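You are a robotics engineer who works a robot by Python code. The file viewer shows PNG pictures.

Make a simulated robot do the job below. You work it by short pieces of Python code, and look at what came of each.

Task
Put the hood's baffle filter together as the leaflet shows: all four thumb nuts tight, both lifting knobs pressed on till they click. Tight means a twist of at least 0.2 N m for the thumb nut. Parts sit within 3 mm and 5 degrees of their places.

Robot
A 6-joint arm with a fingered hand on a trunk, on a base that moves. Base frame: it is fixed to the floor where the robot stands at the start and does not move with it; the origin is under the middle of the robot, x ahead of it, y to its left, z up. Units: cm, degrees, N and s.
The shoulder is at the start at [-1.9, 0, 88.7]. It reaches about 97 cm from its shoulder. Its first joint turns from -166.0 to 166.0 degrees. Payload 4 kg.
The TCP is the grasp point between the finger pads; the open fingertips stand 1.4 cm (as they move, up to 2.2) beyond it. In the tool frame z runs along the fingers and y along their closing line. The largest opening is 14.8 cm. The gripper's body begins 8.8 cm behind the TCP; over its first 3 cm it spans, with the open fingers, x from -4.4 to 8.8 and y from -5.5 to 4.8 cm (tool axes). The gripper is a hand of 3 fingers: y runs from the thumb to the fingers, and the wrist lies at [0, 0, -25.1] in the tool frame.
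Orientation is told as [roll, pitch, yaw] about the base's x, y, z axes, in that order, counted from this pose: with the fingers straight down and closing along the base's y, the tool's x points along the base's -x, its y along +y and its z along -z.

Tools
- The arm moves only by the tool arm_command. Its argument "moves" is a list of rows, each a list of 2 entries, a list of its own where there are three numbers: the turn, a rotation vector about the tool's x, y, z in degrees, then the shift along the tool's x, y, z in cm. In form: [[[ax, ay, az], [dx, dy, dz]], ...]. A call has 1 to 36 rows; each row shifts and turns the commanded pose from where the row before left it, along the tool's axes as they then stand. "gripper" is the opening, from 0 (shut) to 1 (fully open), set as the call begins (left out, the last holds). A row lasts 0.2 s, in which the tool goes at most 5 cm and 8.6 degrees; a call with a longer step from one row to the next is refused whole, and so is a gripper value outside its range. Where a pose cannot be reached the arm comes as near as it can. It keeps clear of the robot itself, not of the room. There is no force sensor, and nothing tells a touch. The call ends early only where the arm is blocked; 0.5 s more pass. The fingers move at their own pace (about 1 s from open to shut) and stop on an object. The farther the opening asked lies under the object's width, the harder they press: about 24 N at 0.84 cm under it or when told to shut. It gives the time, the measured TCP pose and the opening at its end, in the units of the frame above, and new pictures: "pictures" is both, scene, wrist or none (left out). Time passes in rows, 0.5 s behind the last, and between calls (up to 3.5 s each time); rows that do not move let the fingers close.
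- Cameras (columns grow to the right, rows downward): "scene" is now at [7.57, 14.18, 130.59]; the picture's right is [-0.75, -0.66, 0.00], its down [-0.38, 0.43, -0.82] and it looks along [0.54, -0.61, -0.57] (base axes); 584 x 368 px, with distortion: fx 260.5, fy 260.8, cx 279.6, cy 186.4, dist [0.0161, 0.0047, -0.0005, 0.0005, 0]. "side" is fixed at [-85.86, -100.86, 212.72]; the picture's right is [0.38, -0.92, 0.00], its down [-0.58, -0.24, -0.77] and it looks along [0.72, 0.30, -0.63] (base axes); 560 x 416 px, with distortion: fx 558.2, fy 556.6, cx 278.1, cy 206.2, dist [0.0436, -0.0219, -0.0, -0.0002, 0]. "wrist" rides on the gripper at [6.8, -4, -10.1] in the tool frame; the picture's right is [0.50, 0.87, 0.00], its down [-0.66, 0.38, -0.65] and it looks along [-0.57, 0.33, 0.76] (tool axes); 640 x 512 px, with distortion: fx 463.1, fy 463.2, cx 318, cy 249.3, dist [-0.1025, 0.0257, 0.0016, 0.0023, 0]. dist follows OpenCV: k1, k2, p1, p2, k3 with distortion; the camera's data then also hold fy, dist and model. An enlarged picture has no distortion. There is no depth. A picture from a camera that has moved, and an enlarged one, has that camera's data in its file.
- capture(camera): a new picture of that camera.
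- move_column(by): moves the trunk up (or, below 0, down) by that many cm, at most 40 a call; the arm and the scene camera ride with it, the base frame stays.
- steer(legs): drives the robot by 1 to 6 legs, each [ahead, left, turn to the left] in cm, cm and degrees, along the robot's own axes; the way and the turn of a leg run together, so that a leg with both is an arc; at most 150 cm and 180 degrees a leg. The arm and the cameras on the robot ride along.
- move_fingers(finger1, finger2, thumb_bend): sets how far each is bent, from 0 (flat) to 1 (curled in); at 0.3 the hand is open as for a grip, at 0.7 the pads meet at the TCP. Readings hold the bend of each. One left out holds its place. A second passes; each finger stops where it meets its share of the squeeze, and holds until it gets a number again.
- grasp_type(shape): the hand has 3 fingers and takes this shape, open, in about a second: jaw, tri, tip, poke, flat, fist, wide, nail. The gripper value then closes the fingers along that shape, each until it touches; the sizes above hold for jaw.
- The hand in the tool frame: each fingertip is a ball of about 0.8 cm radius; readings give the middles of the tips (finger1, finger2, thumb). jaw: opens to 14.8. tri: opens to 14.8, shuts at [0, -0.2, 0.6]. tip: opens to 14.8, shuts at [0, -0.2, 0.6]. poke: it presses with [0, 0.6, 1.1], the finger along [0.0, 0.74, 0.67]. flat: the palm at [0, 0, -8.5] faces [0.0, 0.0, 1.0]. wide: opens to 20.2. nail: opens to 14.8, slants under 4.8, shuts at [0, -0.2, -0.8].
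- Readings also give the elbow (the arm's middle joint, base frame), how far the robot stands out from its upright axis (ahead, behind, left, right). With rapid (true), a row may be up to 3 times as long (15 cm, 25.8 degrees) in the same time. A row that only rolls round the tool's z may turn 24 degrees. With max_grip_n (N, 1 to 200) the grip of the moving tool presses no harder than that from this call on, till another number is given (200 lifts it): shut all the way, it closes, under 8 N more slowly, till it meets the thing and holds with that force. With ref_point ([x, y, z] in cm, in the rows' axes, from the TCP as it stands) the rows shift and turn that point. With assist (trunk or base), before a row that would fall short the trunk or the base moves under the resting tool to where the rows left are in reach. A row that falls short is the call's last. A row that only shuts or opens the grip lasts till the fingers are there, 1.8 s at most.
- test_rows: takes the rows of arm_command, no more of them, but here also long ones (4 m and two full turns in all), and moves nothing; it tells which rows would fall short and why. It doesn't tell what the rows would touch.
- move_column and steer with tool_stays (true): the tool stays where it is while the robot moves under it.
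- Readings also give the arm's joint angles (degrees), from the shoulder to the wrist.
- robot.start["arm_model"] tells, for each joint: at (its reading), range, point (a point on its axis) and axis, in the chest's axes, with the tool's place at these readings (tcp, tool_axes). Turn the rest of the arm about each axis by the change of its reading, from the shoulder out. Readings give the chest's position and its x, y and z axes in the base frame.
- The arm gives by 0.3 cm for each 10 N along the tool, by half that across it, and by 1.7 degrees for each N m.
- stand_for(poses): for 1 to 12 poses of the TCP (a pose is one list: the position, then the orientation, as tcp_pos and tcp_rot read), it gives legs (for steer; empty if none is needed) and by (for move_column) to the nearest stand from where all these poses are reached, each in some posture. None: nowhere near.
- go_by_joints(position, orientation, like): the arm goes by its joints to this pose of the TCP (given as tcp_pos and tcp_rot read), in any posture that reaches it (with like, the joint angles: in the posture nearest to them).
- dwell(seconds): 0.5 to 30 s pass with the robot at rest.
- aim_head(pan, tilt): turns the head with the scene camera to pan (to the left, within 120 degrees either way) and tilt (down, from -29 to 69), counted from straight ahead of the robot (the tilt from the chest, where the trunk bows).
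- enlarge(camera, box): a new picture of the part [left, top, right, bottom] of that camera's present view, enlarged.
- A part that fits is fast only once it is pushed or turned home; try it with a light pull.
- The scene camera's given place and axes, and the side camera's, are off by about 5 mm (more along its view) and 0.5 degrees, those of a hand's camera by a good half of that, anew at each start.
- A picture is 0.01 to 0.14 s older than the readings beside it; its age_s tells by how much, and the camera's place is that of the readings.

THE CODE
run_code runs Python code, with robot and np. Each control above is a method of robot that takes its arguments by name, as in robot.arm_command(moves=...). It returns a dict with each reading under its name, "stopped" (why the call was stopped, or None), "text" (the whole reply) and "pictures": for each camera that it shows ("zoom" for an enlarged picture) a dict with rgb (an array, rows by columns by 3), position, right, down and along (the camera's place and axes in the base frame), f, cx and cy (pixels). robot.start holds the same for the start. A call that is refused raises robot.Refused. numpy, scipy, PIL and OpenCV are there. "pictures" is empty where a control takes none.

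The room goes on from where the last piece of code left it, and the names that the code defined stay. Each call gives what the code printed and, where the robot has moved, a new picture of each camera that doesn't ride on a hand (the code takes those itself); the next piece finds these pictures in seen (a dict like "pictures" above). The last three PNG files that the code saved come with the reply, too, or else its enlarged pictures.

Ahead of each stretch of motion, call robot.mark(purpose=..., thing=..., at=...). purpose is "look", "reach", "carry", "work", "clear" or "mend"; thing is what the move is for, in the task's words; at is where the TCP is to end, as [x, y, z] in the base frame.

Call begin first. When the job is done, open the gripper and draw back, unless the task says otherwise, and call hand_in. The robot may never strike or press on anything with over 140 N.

Request:
begin()

```text
The code runs in /workdir/runs/start0.
t: 0.0
tcp_pos: [3.91, -31.08, 112.48]
tcp_rot: [0.0, -0.1, 0.0]
grip_width: 14.8
shape: jaw
bend: [0.3, 0.3, 0.3]
fingertips: [[7.12, 4.07, 0.56], [-7.15, 4.1, 0.59], [0.04, -8.18, 0.58]]
joint angles: [100.8, -7.9, 0.0, 85.4, 14.0, 104.7, 172.5]
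elbow: [7.49, 1.31, 125.15]
trunk travel left (down, up): [-4.3, 27.4]
robot x, y, heading: [0.12, -0.07, -0.0]
stands out: [26.0, 31.3, 36.3, 40.1]
chest position: [-4.81, 0.03, 89.47]
chest axes: [[0.9712, 0.0, -0.2383], [0.0, 1.0, 0.0], [0.2383, 0.0, 0.9712]]
head pan, tilt: [-48.5, 34.8]
at 0 s; pictures: scene, side
```

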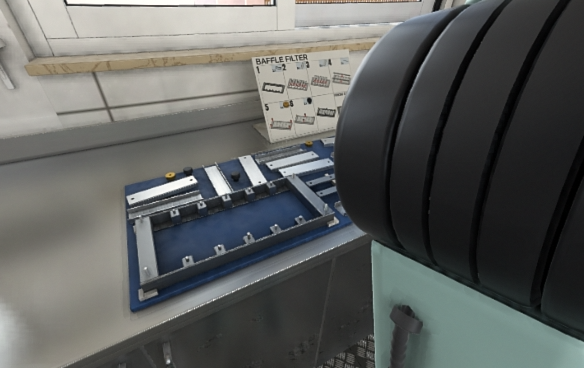

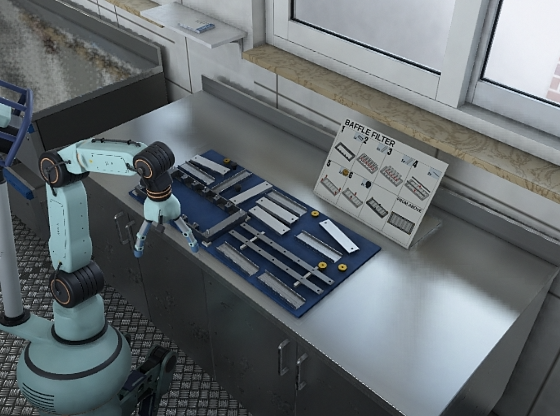

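```python
from PIL import Image
import os
print(os.getcwd())
print({k:(v if k not in ('pictures',) else list(v.keys())) for k,v in robot.start.items()})
r=robot.enlarge(camera='side', box=[310,110,450,250])
Image.fromarray(r['pictures']['zoom']['rgb']).save('leaf.png')
print(r['pictures']['zoom']['rgb'].shape)
r=robot.enlarge(camera='scene', box=[245,45,355,145])
Image.fromarray(r['pictures']['zoom']['rgb']).save('leaf2.png')
r=robot.enlarge(camera='side', box=[120,140,390,330])
Image.fromarray(r['pictures']['zoom']['rgb']).save('mat.png')
```

```text
/workdir/runs/start0
{'stopped': None, 'text': 't: 0.0\ntcp_pos: [3.91, -31.08, 112.48]\ntcp_rot: [0.0, -0.1, 0.0]\ngrip_width: 14.8\nshape: jaw\nbend: [0.3, 0.3, 0.3]\nfingertips: [[7.12, 4.07, 0.56], [-7.15, 4.1, 0.59], [0.04, -8.18, 0.58]]\njoint angles: [100.8, -7.9, 0.0, 85.4, 14.0, 104.7, 172.5]\nelbow: [7.49, 1.31, 125.15]\ntrunk travel left (down, up): [-4.3, 27.4]\nrobot x, y, heading: [0.12, -0.07, -0.0]\nstands out: [26.0, 31.3, 36.3, 40.1]\nchest position: [-4.81, 0.03, 89.47]\nchest axes: [[0.9712, 0.0, -0.2383], [0.0, 1.0, 0.0], [0.2383, 0.0, 0.9712]]\nhead pan, tilt: [-48.5, 34.8]', 't': 0.0, 'tcp_pos': [3.91, -31.08, 112.48], 'tcp_rot': [0.0, -0.1, 0.0], 'grip_width': 14.8, 'shape': 'jaw', 'bend': [0.3, 0.3, 0.3], 'fingertips': [[7.12, 4.07, 0.56], [-7.15, 4.1, 0.59], [0.04, -8.18, 0.58]], 'joint angles': [100.8, -7.9, 0.0, 85.4, 14.0, 104.7, 172.5], 'elbow': [7.49, 1.31, 125.15], 'trunk travel left (down, up)': [-4.3, 27.4], 'robot x, y, heading': [0.12, -0.07, -0.0], 'stands out': [26.0, 31.3, 36.3, 40.1], 'chest position': [-4.81, 0.03, 89.47], 'chest axes': [[0.9712, 0.0, -0.2383], [0.0, 1.0, 0.0], [0.2383, 0.0, 0.9712]], 'head pan, tilt': [-48.5, 34.8], 'pictures': ['scene', 'wrist', 'side'], 'arm_model':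 {'at': [100.83, -7.87, 0.0, 85.4, 14.0, 104.68, 172.46], 'range': [[-164.0, 164.0], [-84.0, 118.0], [0.0, 0.0], [2.0, 147.0], [-164.0, 164.0], [-115.0, 115.0], [-172.0, 172.0]], 'point': [[3.0, 0.0, -16.75], [3.0, 0.0, 0.0], [3.29, 1.51, 11.13], [3.26, 1.33, 37.61], [1.38, -8.47, 43.71], [-2.93, -31.0, 48.78], [-1.26, -31.0, 41.98]], 'axis': [[0.0, 0.0, -1.0], [0.9822, -0.1879, 0.0], [0.0, 0.0, 0.0], [0.9822, -0.1879, 0.0], [-0.1835, -0.959, 0.2159], [0.9628, -0.131, 0.2362], [0.2382, 0.0, -0.9712]], 'slides': [False, False, False, False, False, False, False], 'tcp': [3.04, -31.0, 24.44], 'tool_axes': [[-0.9712, -0.0002, -0.2382], [-0.0002, 1.0, 0.0], [0.2382, 0.0, -0.9712]]}}
(414, 560, 3)
at 0 s; pictures: leaf.png, leaf2.png, mat.png
```

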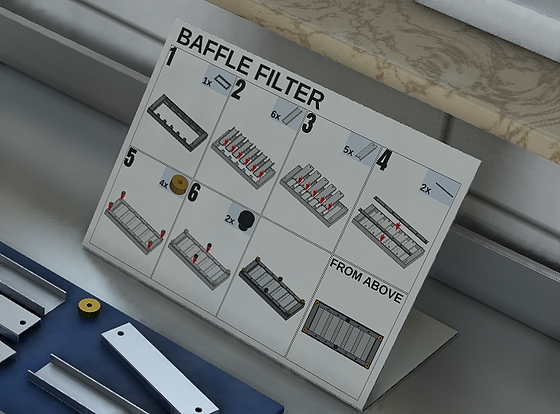

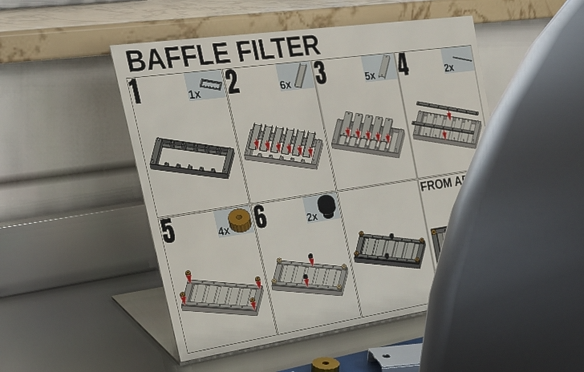

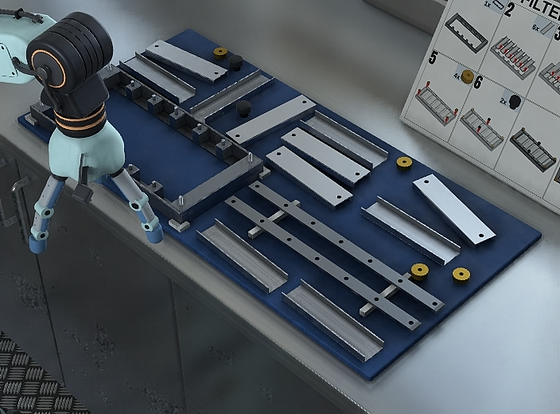

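```python
def zoom(cam, box, name, up=1.6):
    r=robot.enlarge(camera=cam, box=box)
    p=r['pictures']['zoom']
    im=Image.fromarray(p['rgb'])
    if up!=1: im=im.resize((int(im.width*up),int(im.height*up)),Image.LANCZOS)
    im.save(name)
    return p
zoom('scene',[252,55,312,100],'a.png',2)
zoom('scene',[290,50,350,95],'b.png',2)
zoom('scene',[262,95,342,140],'c.png',2)
```

```text
at 0 s; pictures: a.png, b.png, c.png
```

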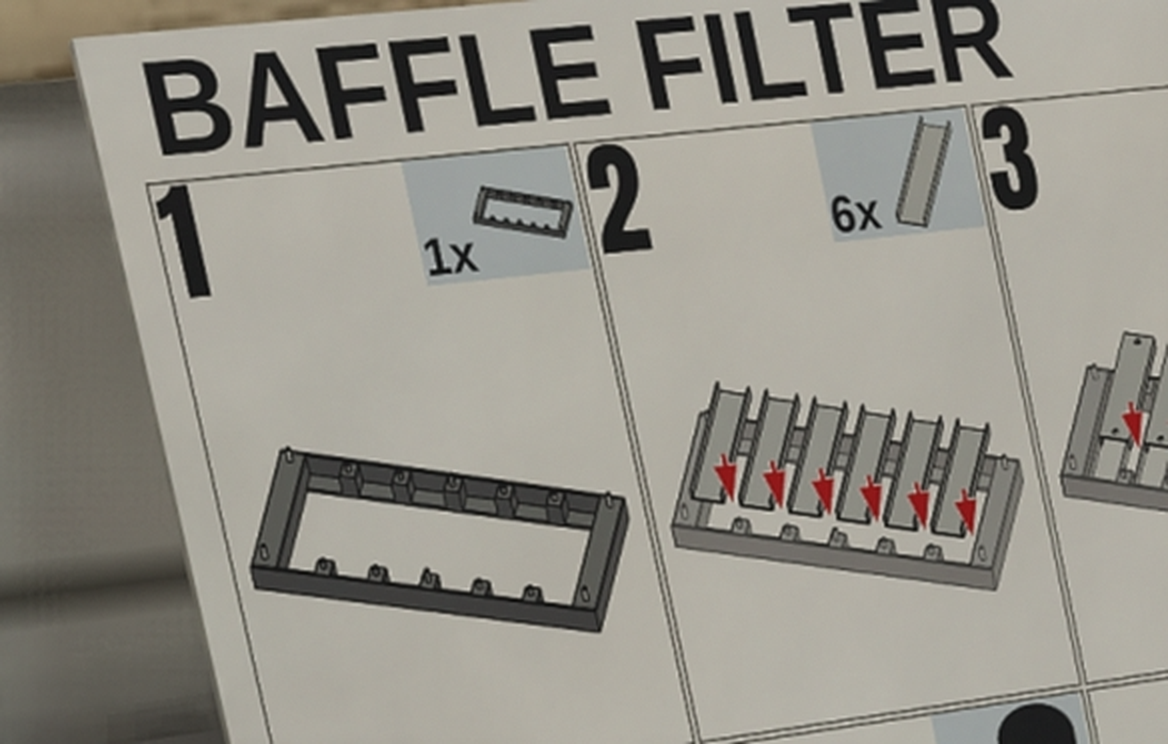

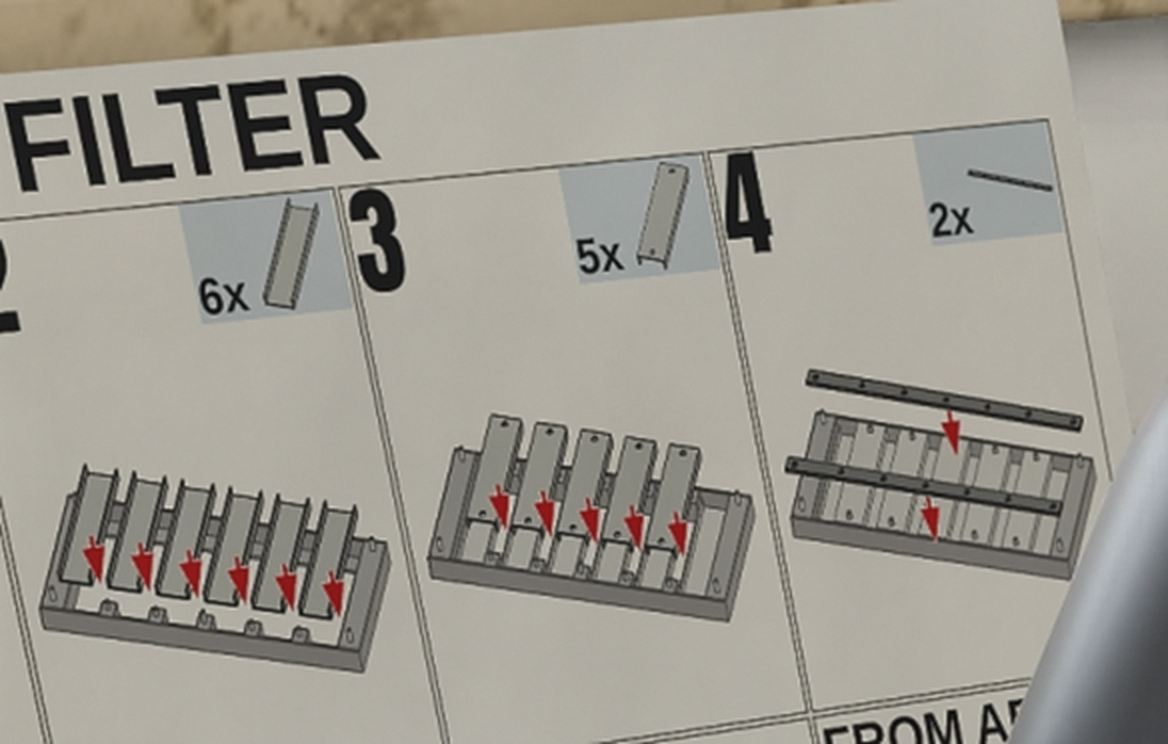

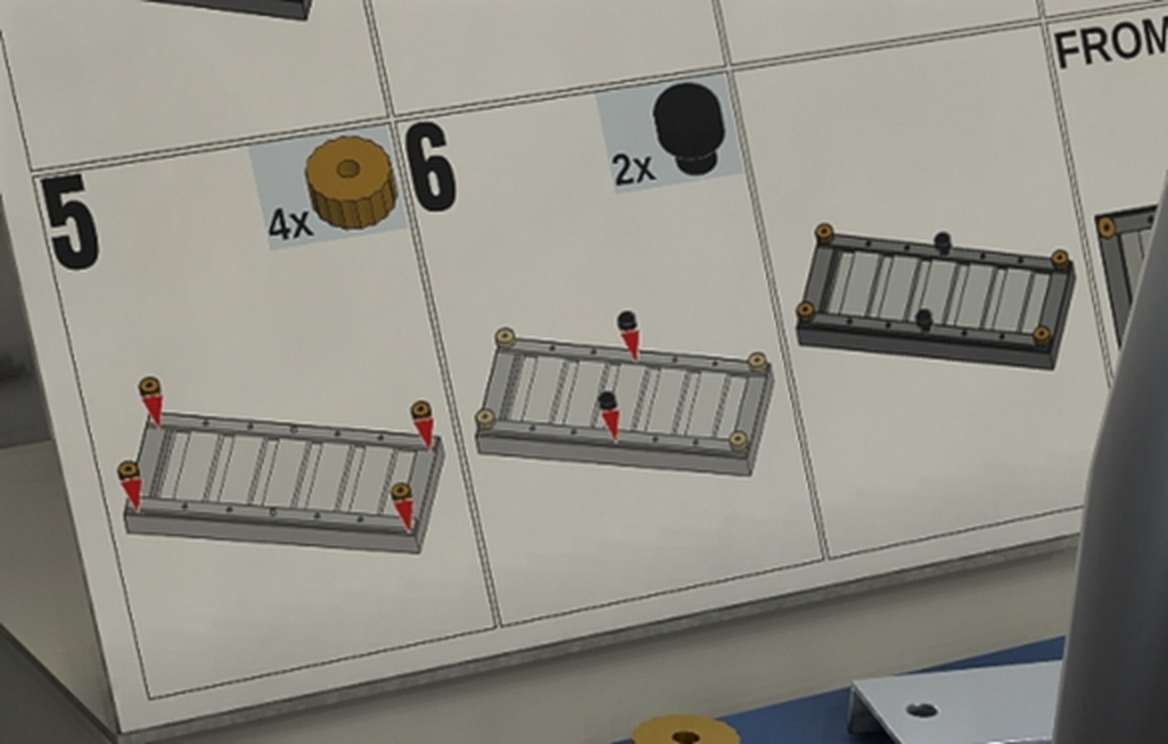

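```python
zoom('side',[325,125,405,185],'a.png',2)
zoom('side',[370,150,450,210],'b.png',2)
zoom('side',[350,185,430,245],'c.png',2)
```

```text
at 0 s; pictures: a.png, b.png, c.png
```

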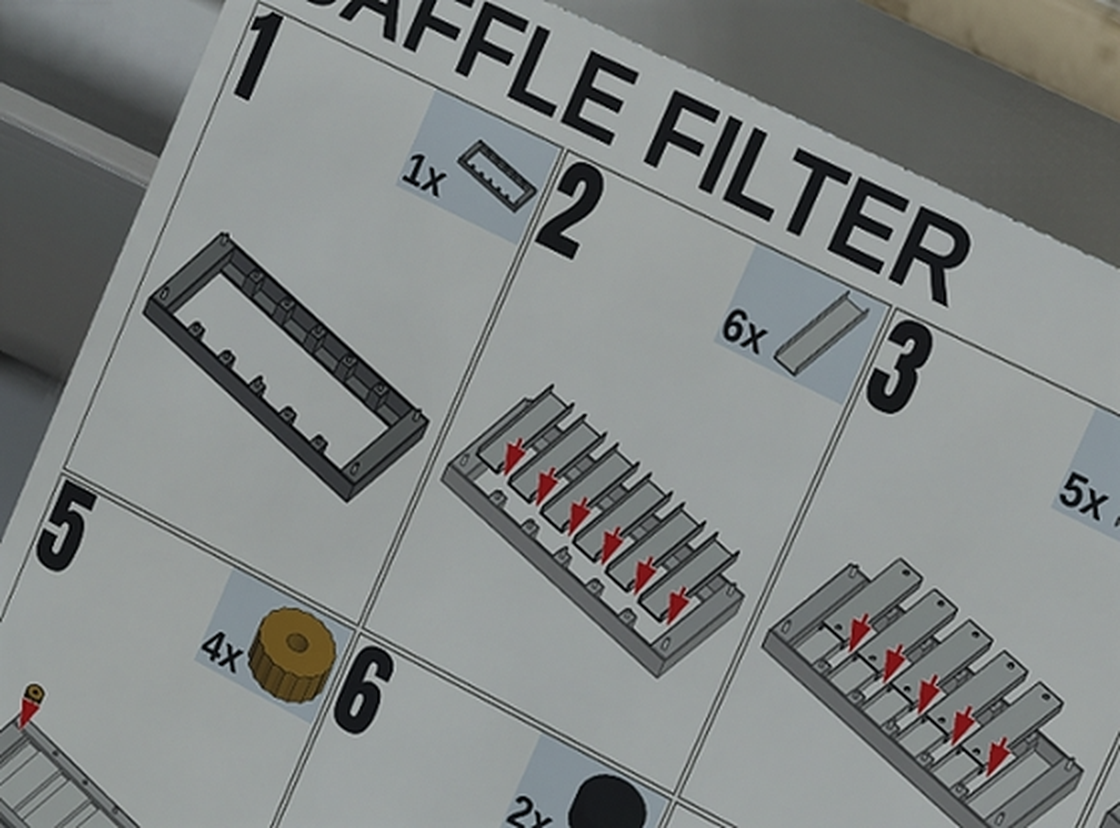

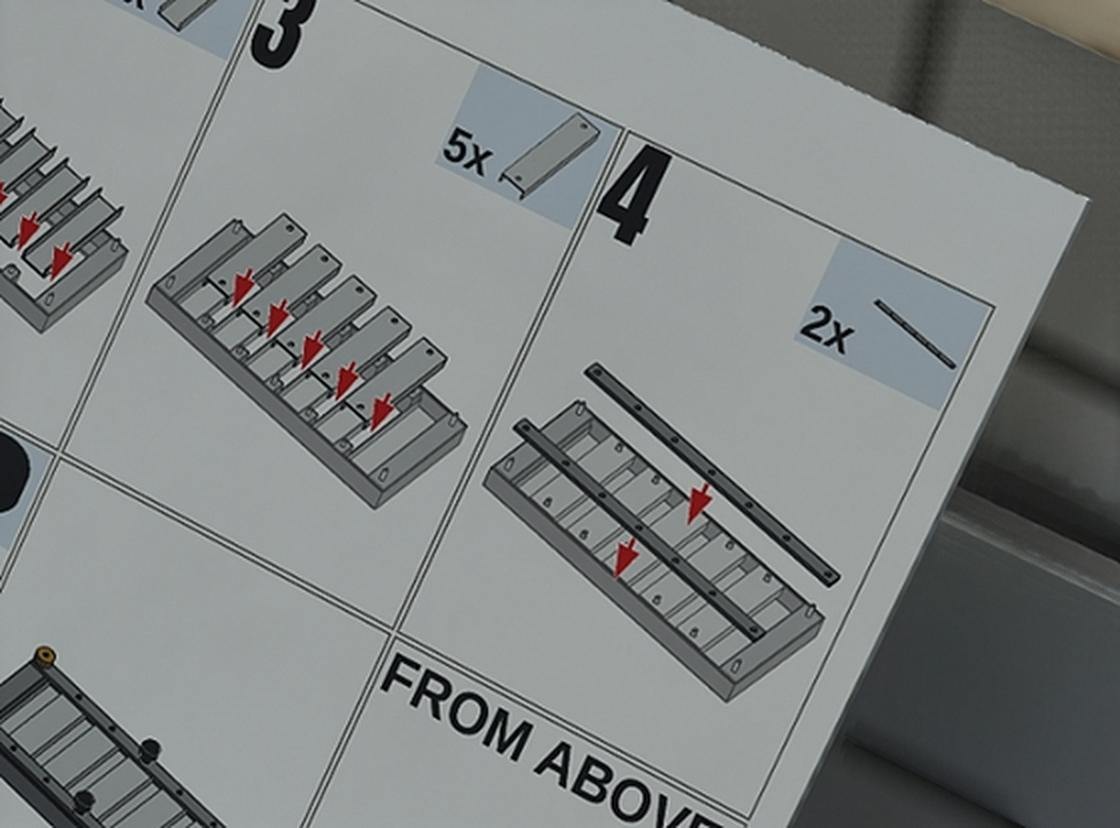

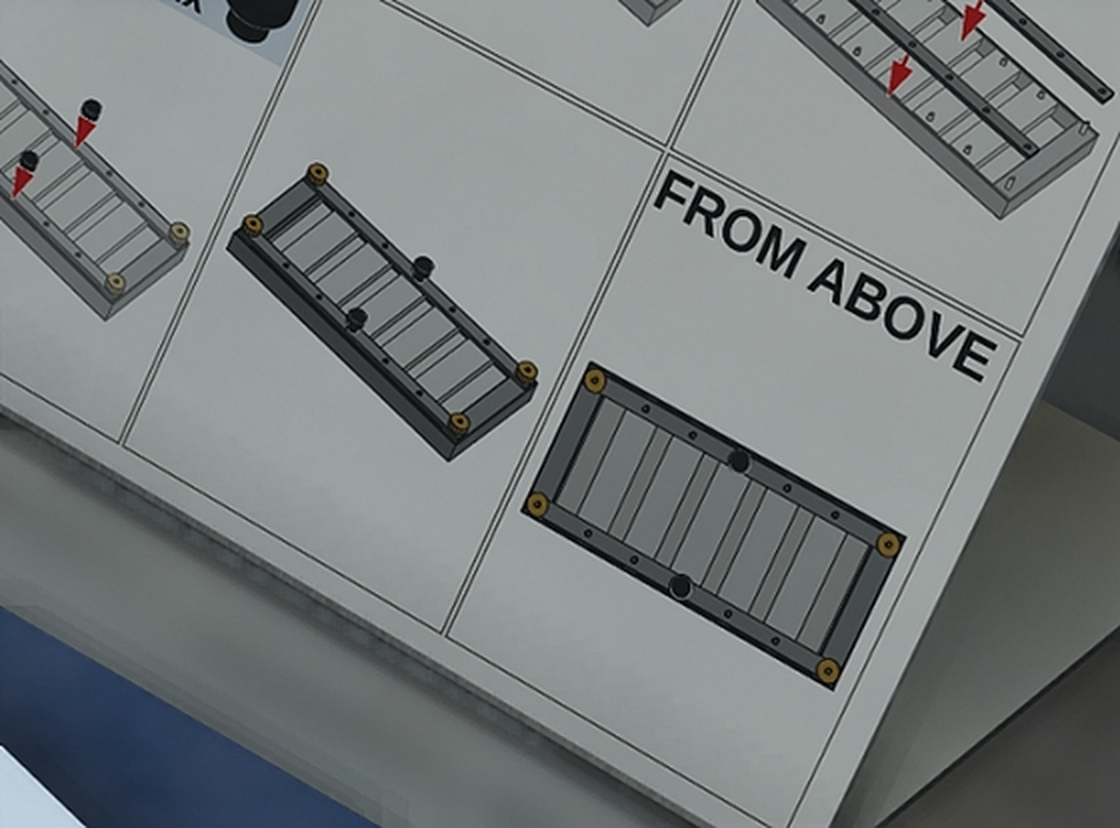

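```python
zoom('scene',[115,135,355,315],'a.png',2)
zoom('scene',[120,200,240,310],'b.png',2)
zoom('scene',[230,165,350,260],'c.png',2)
```

```text
at 0 s; pictures: a.png, b.png, c.png
```

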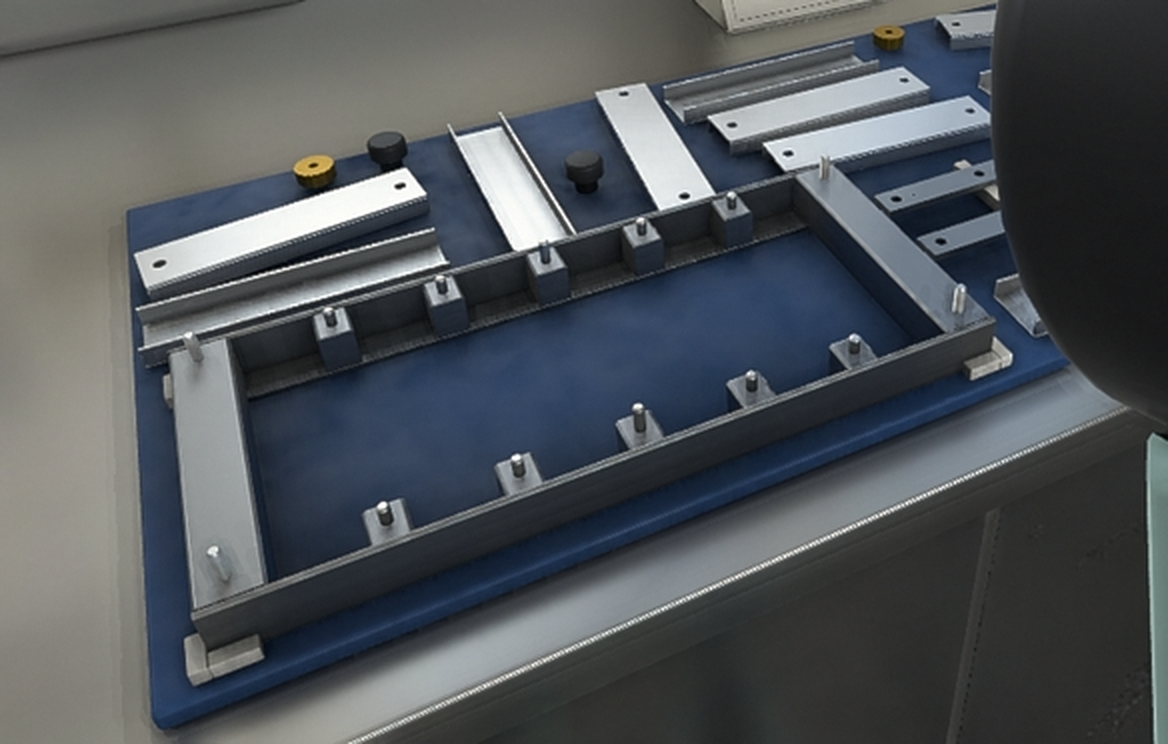

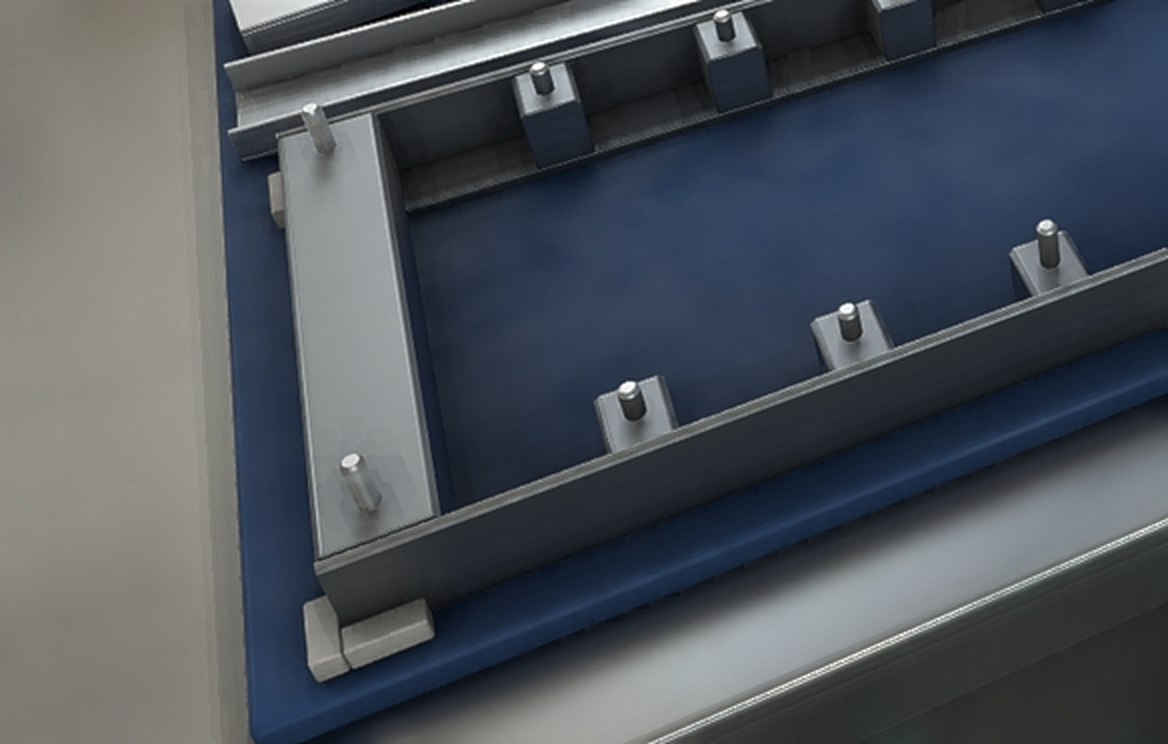

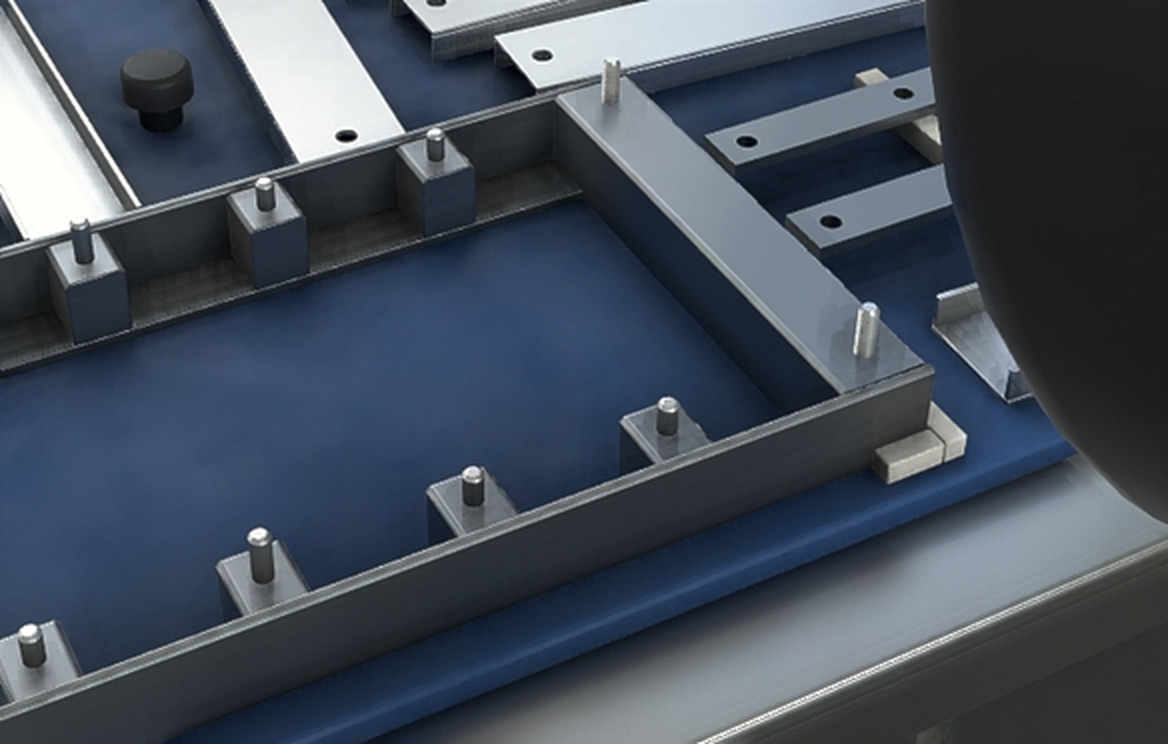

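```python
zoom('side',[165,145,285,235],'a.png',2)
zoom('side',[190,200,310,290],'b.png',2)
zoom('side',[255,205,385,320],'c.png',2)
```

```text
at 0 s; pictures: a.png, b.png, c.png
```

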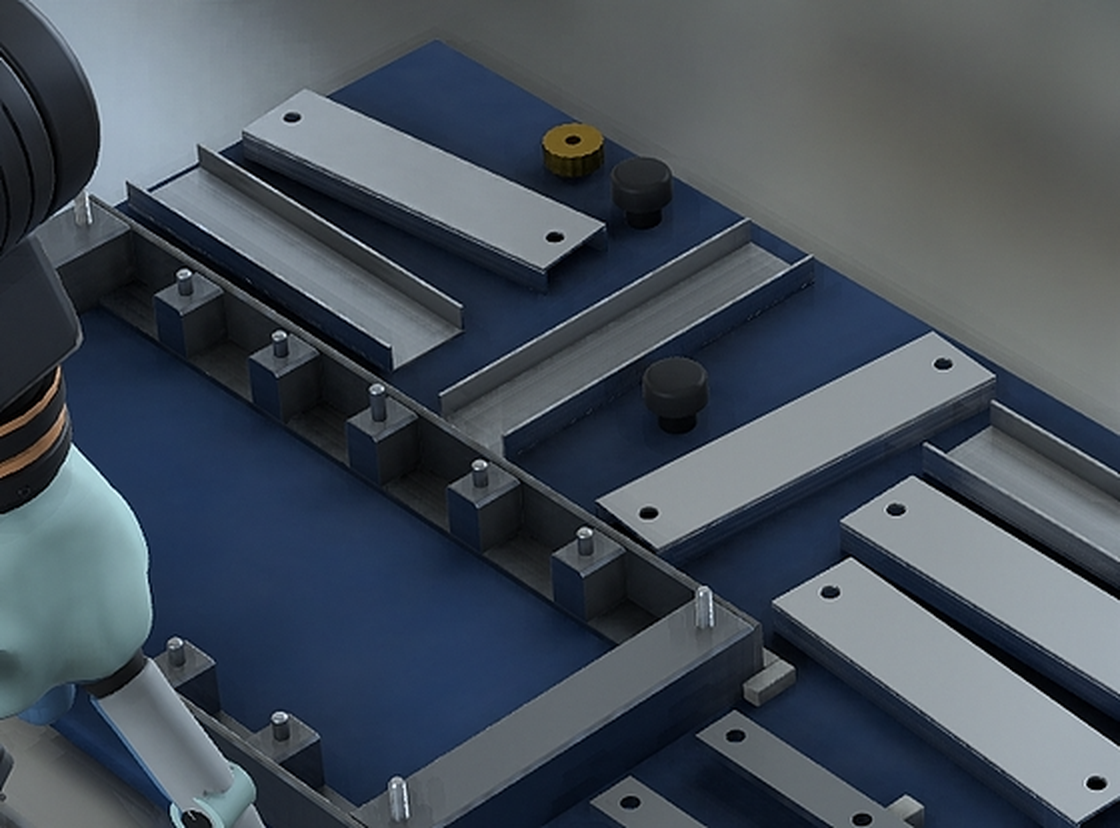

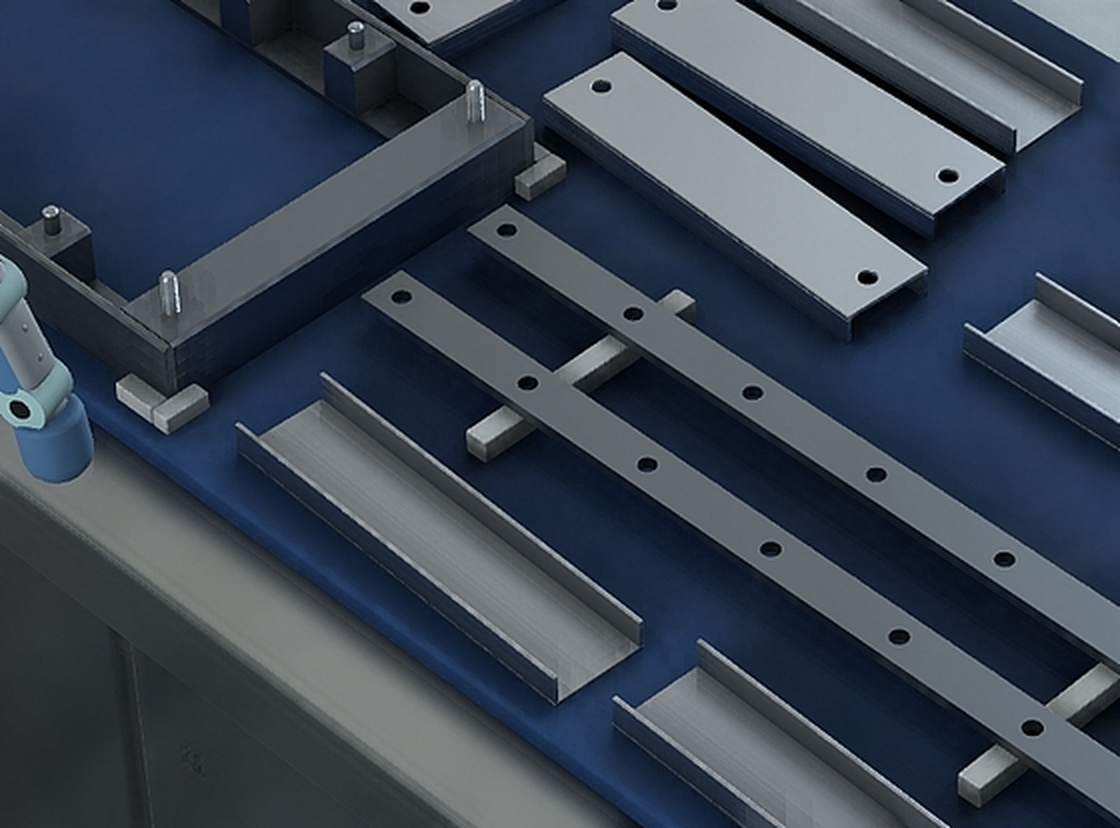

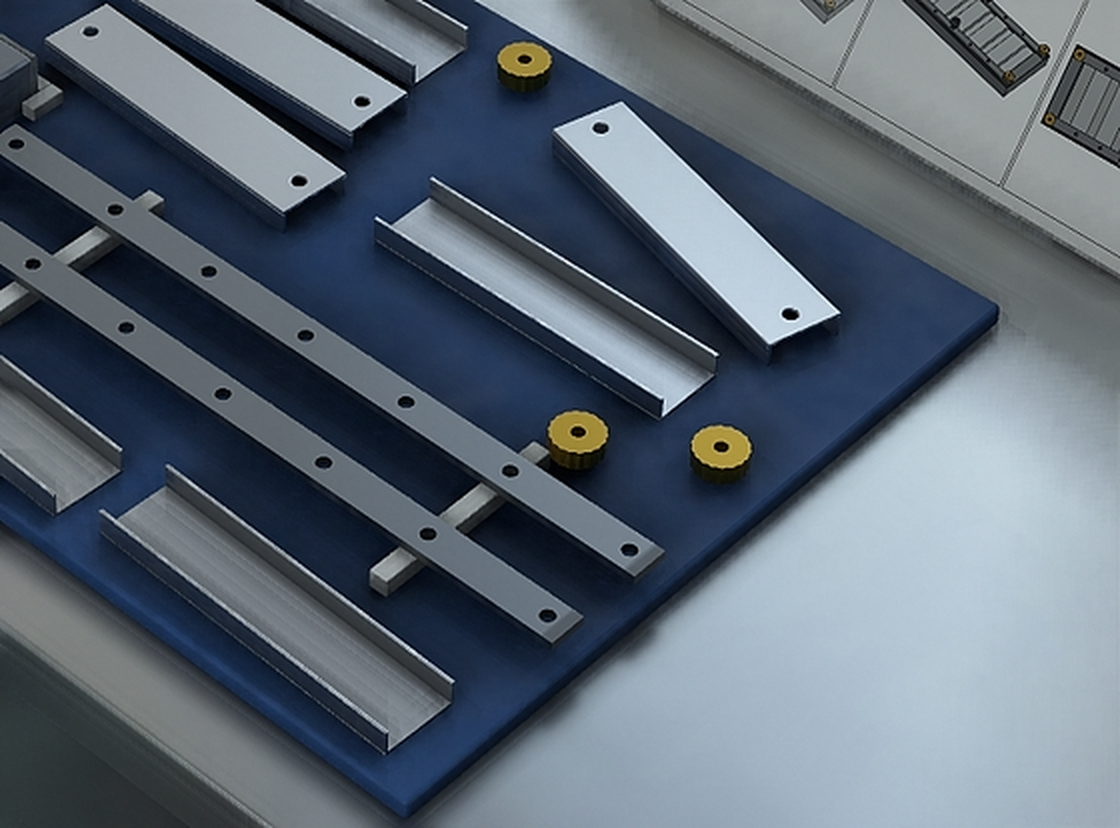

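```python
import cv2, scipy
from scipy.spatial.transform import Rotation as Rot
for k,p in robot.start['pictures'].items():
    print(k,{a:(b if a!='rgb' else b.shape) for a,b in p.items()})
Image.fromarray(robot.start['pictures']['wrist']['rgb']).save('w.png')
p=zoom('scene',[115,135,355,315],'a.png',2)
print({a:(b if a!='rgb' else b.shape) for a,b in p.items()})
```

```text
scene {'position': array([  7.57,  14.18, 130.59]), 'right': array([-0.7493, -0.6622,  0.    ]), 'down': array([-0.3783,  0.428 , -0.8208]), 'along': array([ 0.5436, -0.615 , -0.5712]), 'f': 260.5, 'cx': 279.6, 'cy': 186.4, 'fy': 260.8, 'dist': array([ 0.0161,  0.0047, -0.0005,  0.0005,  0.    ]), 'model': 'radial', 'age_s': 0.127, 'rgb': (368, 584, 3)}
wrist {'position': array([ -3.02, -35.05, 122.47]), 'right': array([-5.008e-01,  8.655e-01,  8.000e-04]), 'down': array([0.6542, 0.3779, 0.6551]), 'along': array([ 0.5667,  0.3286, -0.7556]), 'f': 463.1, 'cx': 318.0, 'cy': 249.3, 'fy': 463.2, 'dist': array([-0.1025,  0.0257,  0.0016,  0.0023,  0.    ]), 'model': 'radial', 'age_s': 0.104, 'rgb': (512, 640, 3)}
side {'position': array([ -85.86, -100.86,  212.72]), 'right': array([ 0.3845, -0.9231,  0.    ]), 'down': array([-0.5836, -0.2431, -0.7748]), 'along': array([ 0.7152,  0.2979, -0.6322]), 'f': 558.2, 'cx': 278.1, 'cy': 206.2, 'fy': 556.6, 'dist': array([ 0.0436, -0.0219, -0.    , -0.0002,  0.    ]), 'model': 'radial', 'age_s': 0.135, 'rgb': (416, 560, 3)}
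{'position': array([  7.57,  14.18, 130.59]), 'right': array([-0.7493, -0.6622,  0.    ]), 'down': array([-0.3783,  0.428 , -0.8208]), 'along': array([ 0.5436, -0.615 , -0.5712]), 'f': 540.8, 'cx': 383.5, 'cy': 106.4, 'age_s': 0.127, 'rgb': (372, 584, 3)}
at 0 s; pictures: w.png, a.png
```

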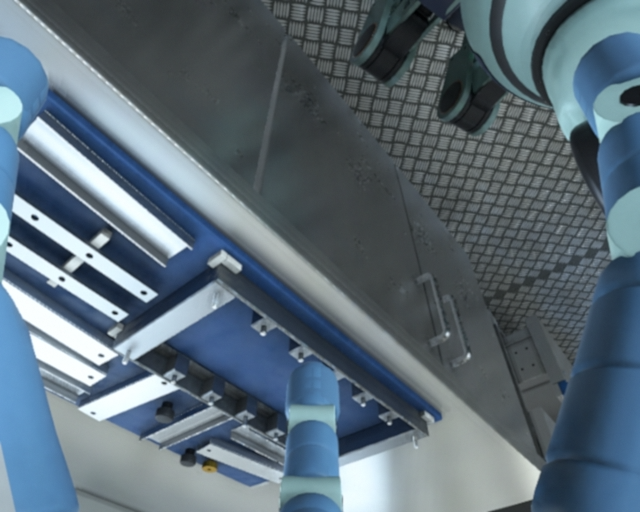

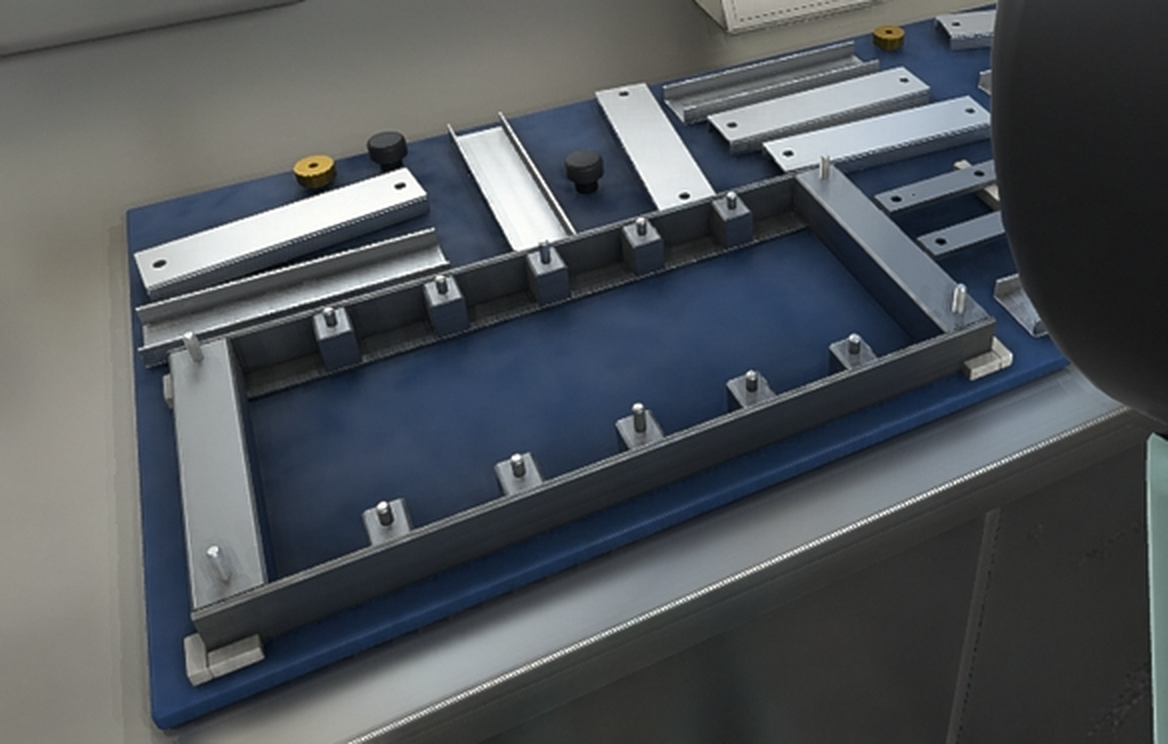

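```python
lib = r'''
import numpy as np, cv2
from PIL import Image, ImageDraw
from scipy.spatial.transform import Rotation as Rot
def camR(p):
    M=np.stack([p['right'],p['down'],p['along']],1).astype(float)
    U,S,V=np.linalg.svd(M); return U@V
def proj(p,X):
    X=np.atleast_2d(np.array(X,float)); c=(X-p['position'])@camR(p)
    x=c[:,0]/c[:,2]; y=c[:,1]/c[:,2]
    if 'dist' in p and p['dist'] is not None:
        k1,k2,p1,p2,k3=p['dist']; r2=x*x+y*y; g=1+k1*r2+k2*r2*r2+k3*r2**3
        x,y=x*g+2*p1*x*y+p2*(r2+2*x*x), y*g+p1*(r2+2*y*y)+2*p2*x*y
    return np.stack([p['f']*x+p['cx'],p.get('fy',p['f'])*y+p['cy']],1)
def norm_xy(p,uv):
    uv=np.array(uv,float).reshape(-1,1,2)
    K=np.array([[p['f'],0,p['cx']],[0,p.get('fy',p['f']),p['cy']],[0,0,1]])
    d=np.array(p.get('dist',np.zeros(5)),float)
    return cv2.undistortPointsIter(uv,K,d,None,None,(3,50,1e-9)).reshape(-1,2)
def ray(p,uv):
    n=norm_xy(p,uv)[0]; d=camR(p)@np.array([n[0],n[1],1]); return np.array(p['position'],float),d/np.linalg.norm(d)
def onz(p,uv,z):
    o,d=ray(p,uv); return o+d*(z-o[2])/d[2]
def tri(obs):
    A=np.zeros((3,3));b=np.zeros(3);rs=[]
    for p,uv in obs:
        o,d=ray(p,uv); M=np.eye(3)-np.outer(d,d); A+=M;b+=M@o; rs.append((o,M))
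    X=np.linalg.solve(A,b); return X,[float(np.linalg.norm(M@(X-o))) for o,M in rs]
'''
open('lib.py','w').write(lib); exec(lib)
def mosaic(cam, box, s=6):
    # a sharp virtual pinhole picture of this part of the camera's view
    base=robot.capture(camera=cam)['pictures'][cam]
    H,W=base['rgb'].shape[:2]
    l,t,r,b=box
    cs=norm_xy(base,[[l,t],[r,t],[l,b],[r,b],[(l+r)/2,t],[(l+r)/2,b],[l,(t+b)/2],[r,(t+b)/2]])
    F=base['f']*s
    x0,y0=cs.min(0); x1,y1=cs.max(0)
    out=dict(position=base['position'],right=base['right'],down=base['down'],along=base['along'],f=F,cx=-x0*F,cy=-y0*F)
    w,h=int((x1-x0)*F)+1,int((y1-y0)*F)+1
    acc=np.zeros((h,w,3),np.float32); wt=np.zeros((h,w),np.float32)
    tw,th=W/s,H/s
    nx=max(1,int(np.ceil(((r-l)-tw)/(tw*0.85)))+1); ny=max(1,int(np.ceil(((b-t)-th)/(th*0.85)))+1)
    for xx in np.linspace(l,max(l,r-tw),nx):
        for yy in np.linspace(t,max(t,b-th),ny):
            bx=[int(xx),int(yy),min(W,int(xx)+int(tw)),min(H,int(yy)+int(th))]
            z=robot.enlarge(camera=cam,box=bx)['pictures']['zoom']
            k=F/z['f']
            A=np.array([[k,0,out['cx']-k*z['cx']],[0,k,out['cy']-k*z['cy']]])
            hh,ww=z['rgb'].shape[:2]
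            m=np.minimum.outer(np.minimum(np.arange(hh),np.arange(hh)[::-1]),np.minimum(np.arange(ww),np.arange(ww)[::-1])).astype(np.float32)
            m=m**2
            mm=cv2.warpAffine(m,A,(w,h))
            acc+=cv2.warpAffine(z['rgb'].astype(np.float32),A,(w,h),flags=cv2.INTER_CUBIC,borderMode=cv2.BORDER_REPLICATE)*mm[...,None]; wt+=mm
    out['rgb']=np.clip(acc/np.maximum(wt,1e-6)[...,None],0,255).astype(np.uint8)
    return out
import time
t0=time.time()
S0=mosaic('scene',[115,135,355,315]); print(time.time()-t0,S0['rgb'].shape)
D0=mosaic('side',[120,140,390,325]); print(time.time()-t0,D0['rgb'].shape)
Image.fromarray(S0['rgb']).save('S0.png');Image.fromarray(D0['rgb']).save('D0.png')
```

```text
22.449159622192383 (1076, 1433, 3)
46.02658009529114 (1112, 1616, 3)
at 0 s; pictures: S0.png, D0.png
```

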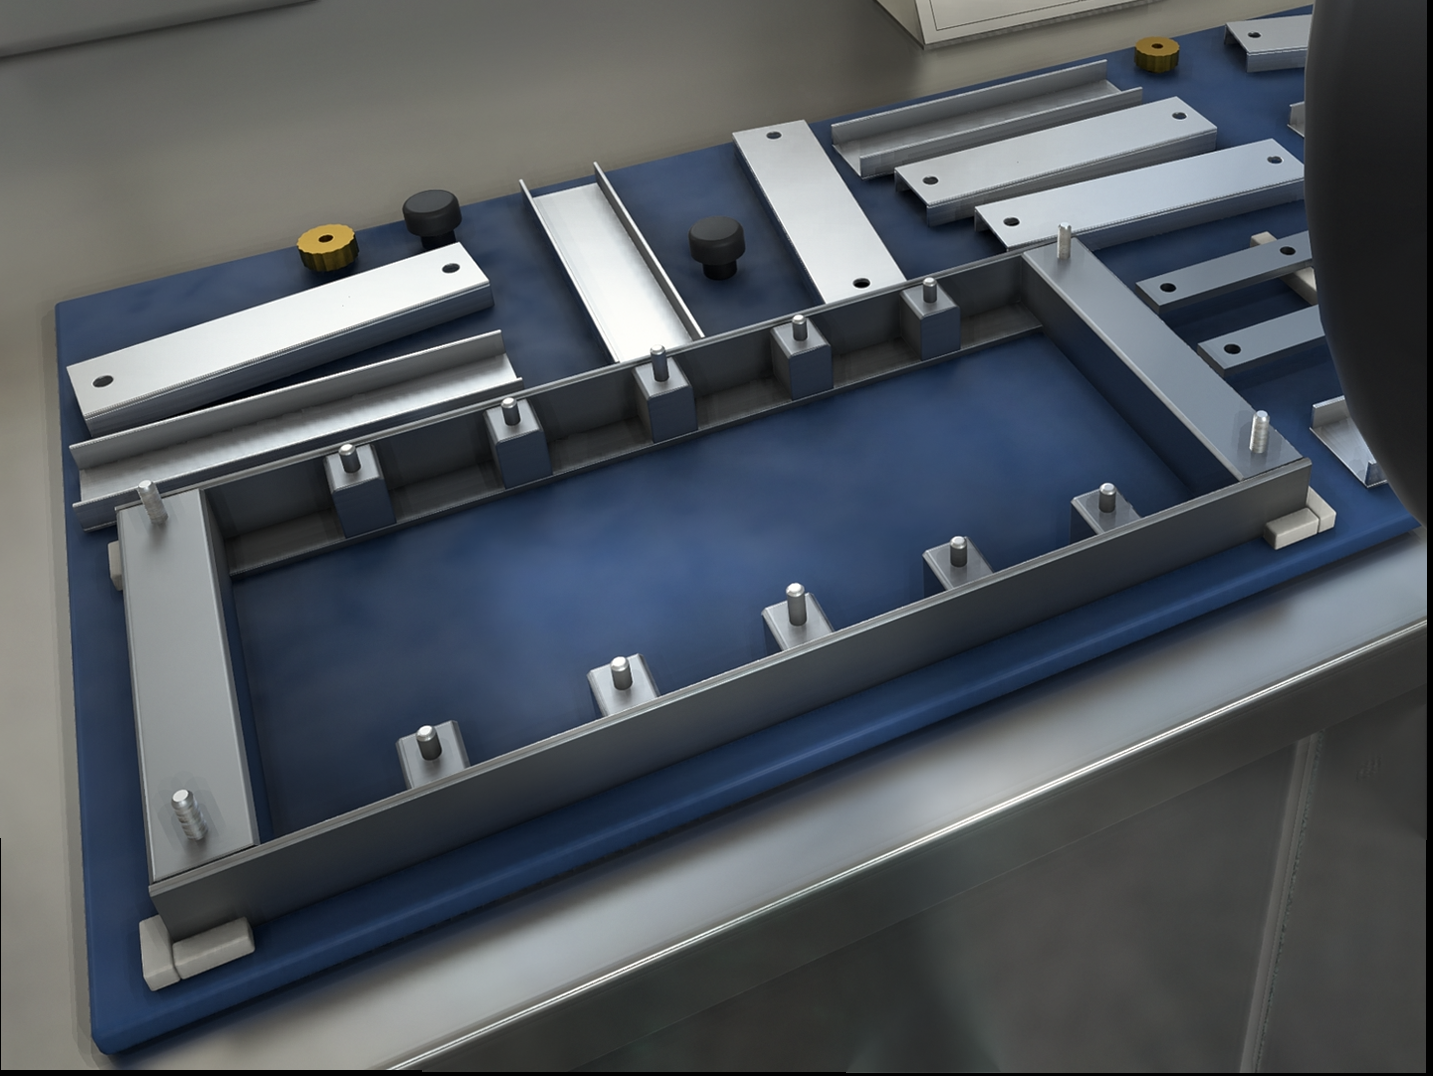

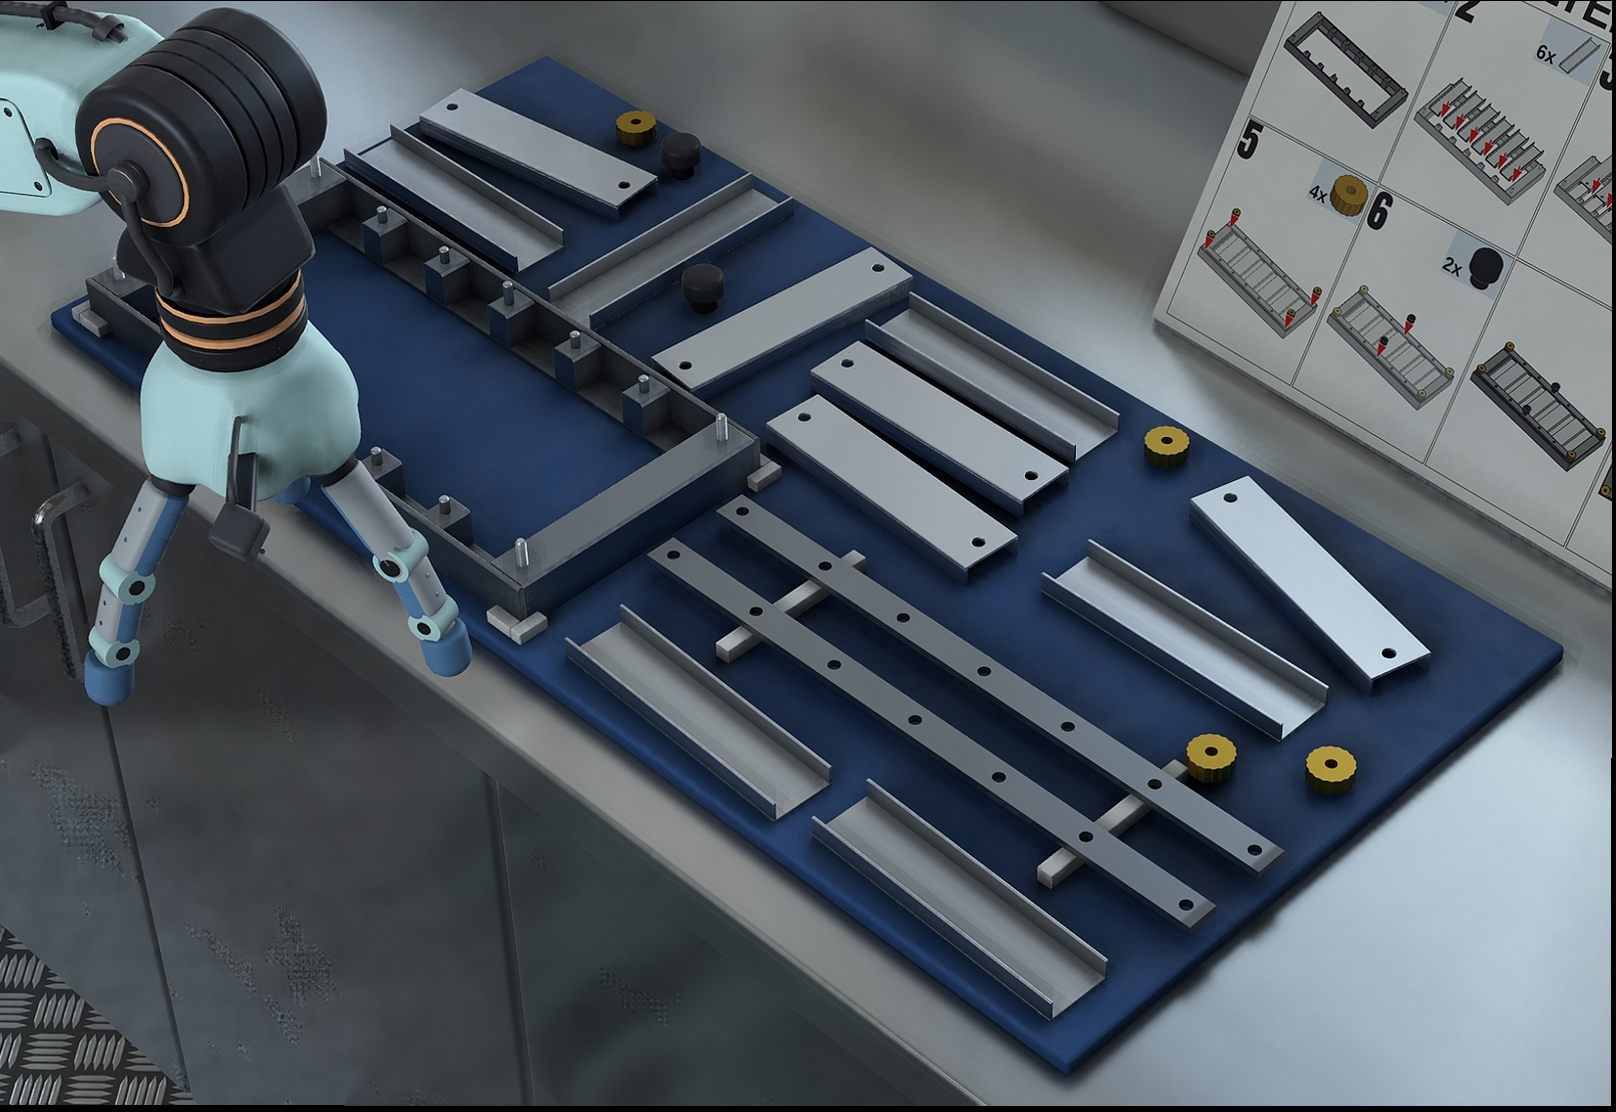

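```python
W0=mosaic('wrist',[0,90,450,500],s=3)
Image.fromarray(W0['rgb']).save('W0.png')
pairs={
'c1a':((103,381),(452,106)),'c1b':((451,268),(624,185)),
'c2a':((773,135),(878,268)),'c2b':((861,283),(685,366)),
'c3a':((930,180),(847,364)),'c3b':((1179,116),(1031,476)),
'c4a':((1011,221),(804,417)),'c4b':((1273,160),(978,542)),
'c5a':((1253,35),(1230,498)),
'b1a':((1167,288),(742,511)),'b1b':((1287,251),(825,566)),'b2a':((1231,349),(673,555)),
'n1':((326,239),(636,122)),'n2':((1157,46),(1167,440)),
}
for k,(a,b) in pairs.items():
    X,e=tri([(S0,a),(D0,b)]); print(k,X.round(2),np.round(e,2))
```

```text
c1a [70.4  -0.8  89.28] [0.73 0.73]
c1b [ 66.55 -15.42  89.49] [0.74 0.74]
c2a [ 64.45 -33.93  89.76] [0.77 0.77]
c2b [ 51.26 -27.28  89.57] [0.63 0.63]
c3a [ 55.02 -36.07  89.74] [0.7 0.7]
c3b [ 49.42 -49.96  89.94] [0.63 0.63]
c4a [ 49.43 -35.84  89.76] [0.61 0.61]
c4b [ 43.02 -49.34  89.91] [0.57 0.57]
c5a [ 51.88 -60.99  90.09] [0.69 0.69]
b1a [ 40.33 -36.18  89.81] [0.49 0.49]
b1b [ 37.82 -42.4   89.92] [0.48 0.48]
b2a [ 35.53 -34.26  89.77] [0.45 0.45]
n1 [ 73.24 -12.86  89.48] [0.79 0.79]
n2 [ 55.3  -56.    90.08] [0.69 0.69]
at 0 s; pictures: W0.png
```

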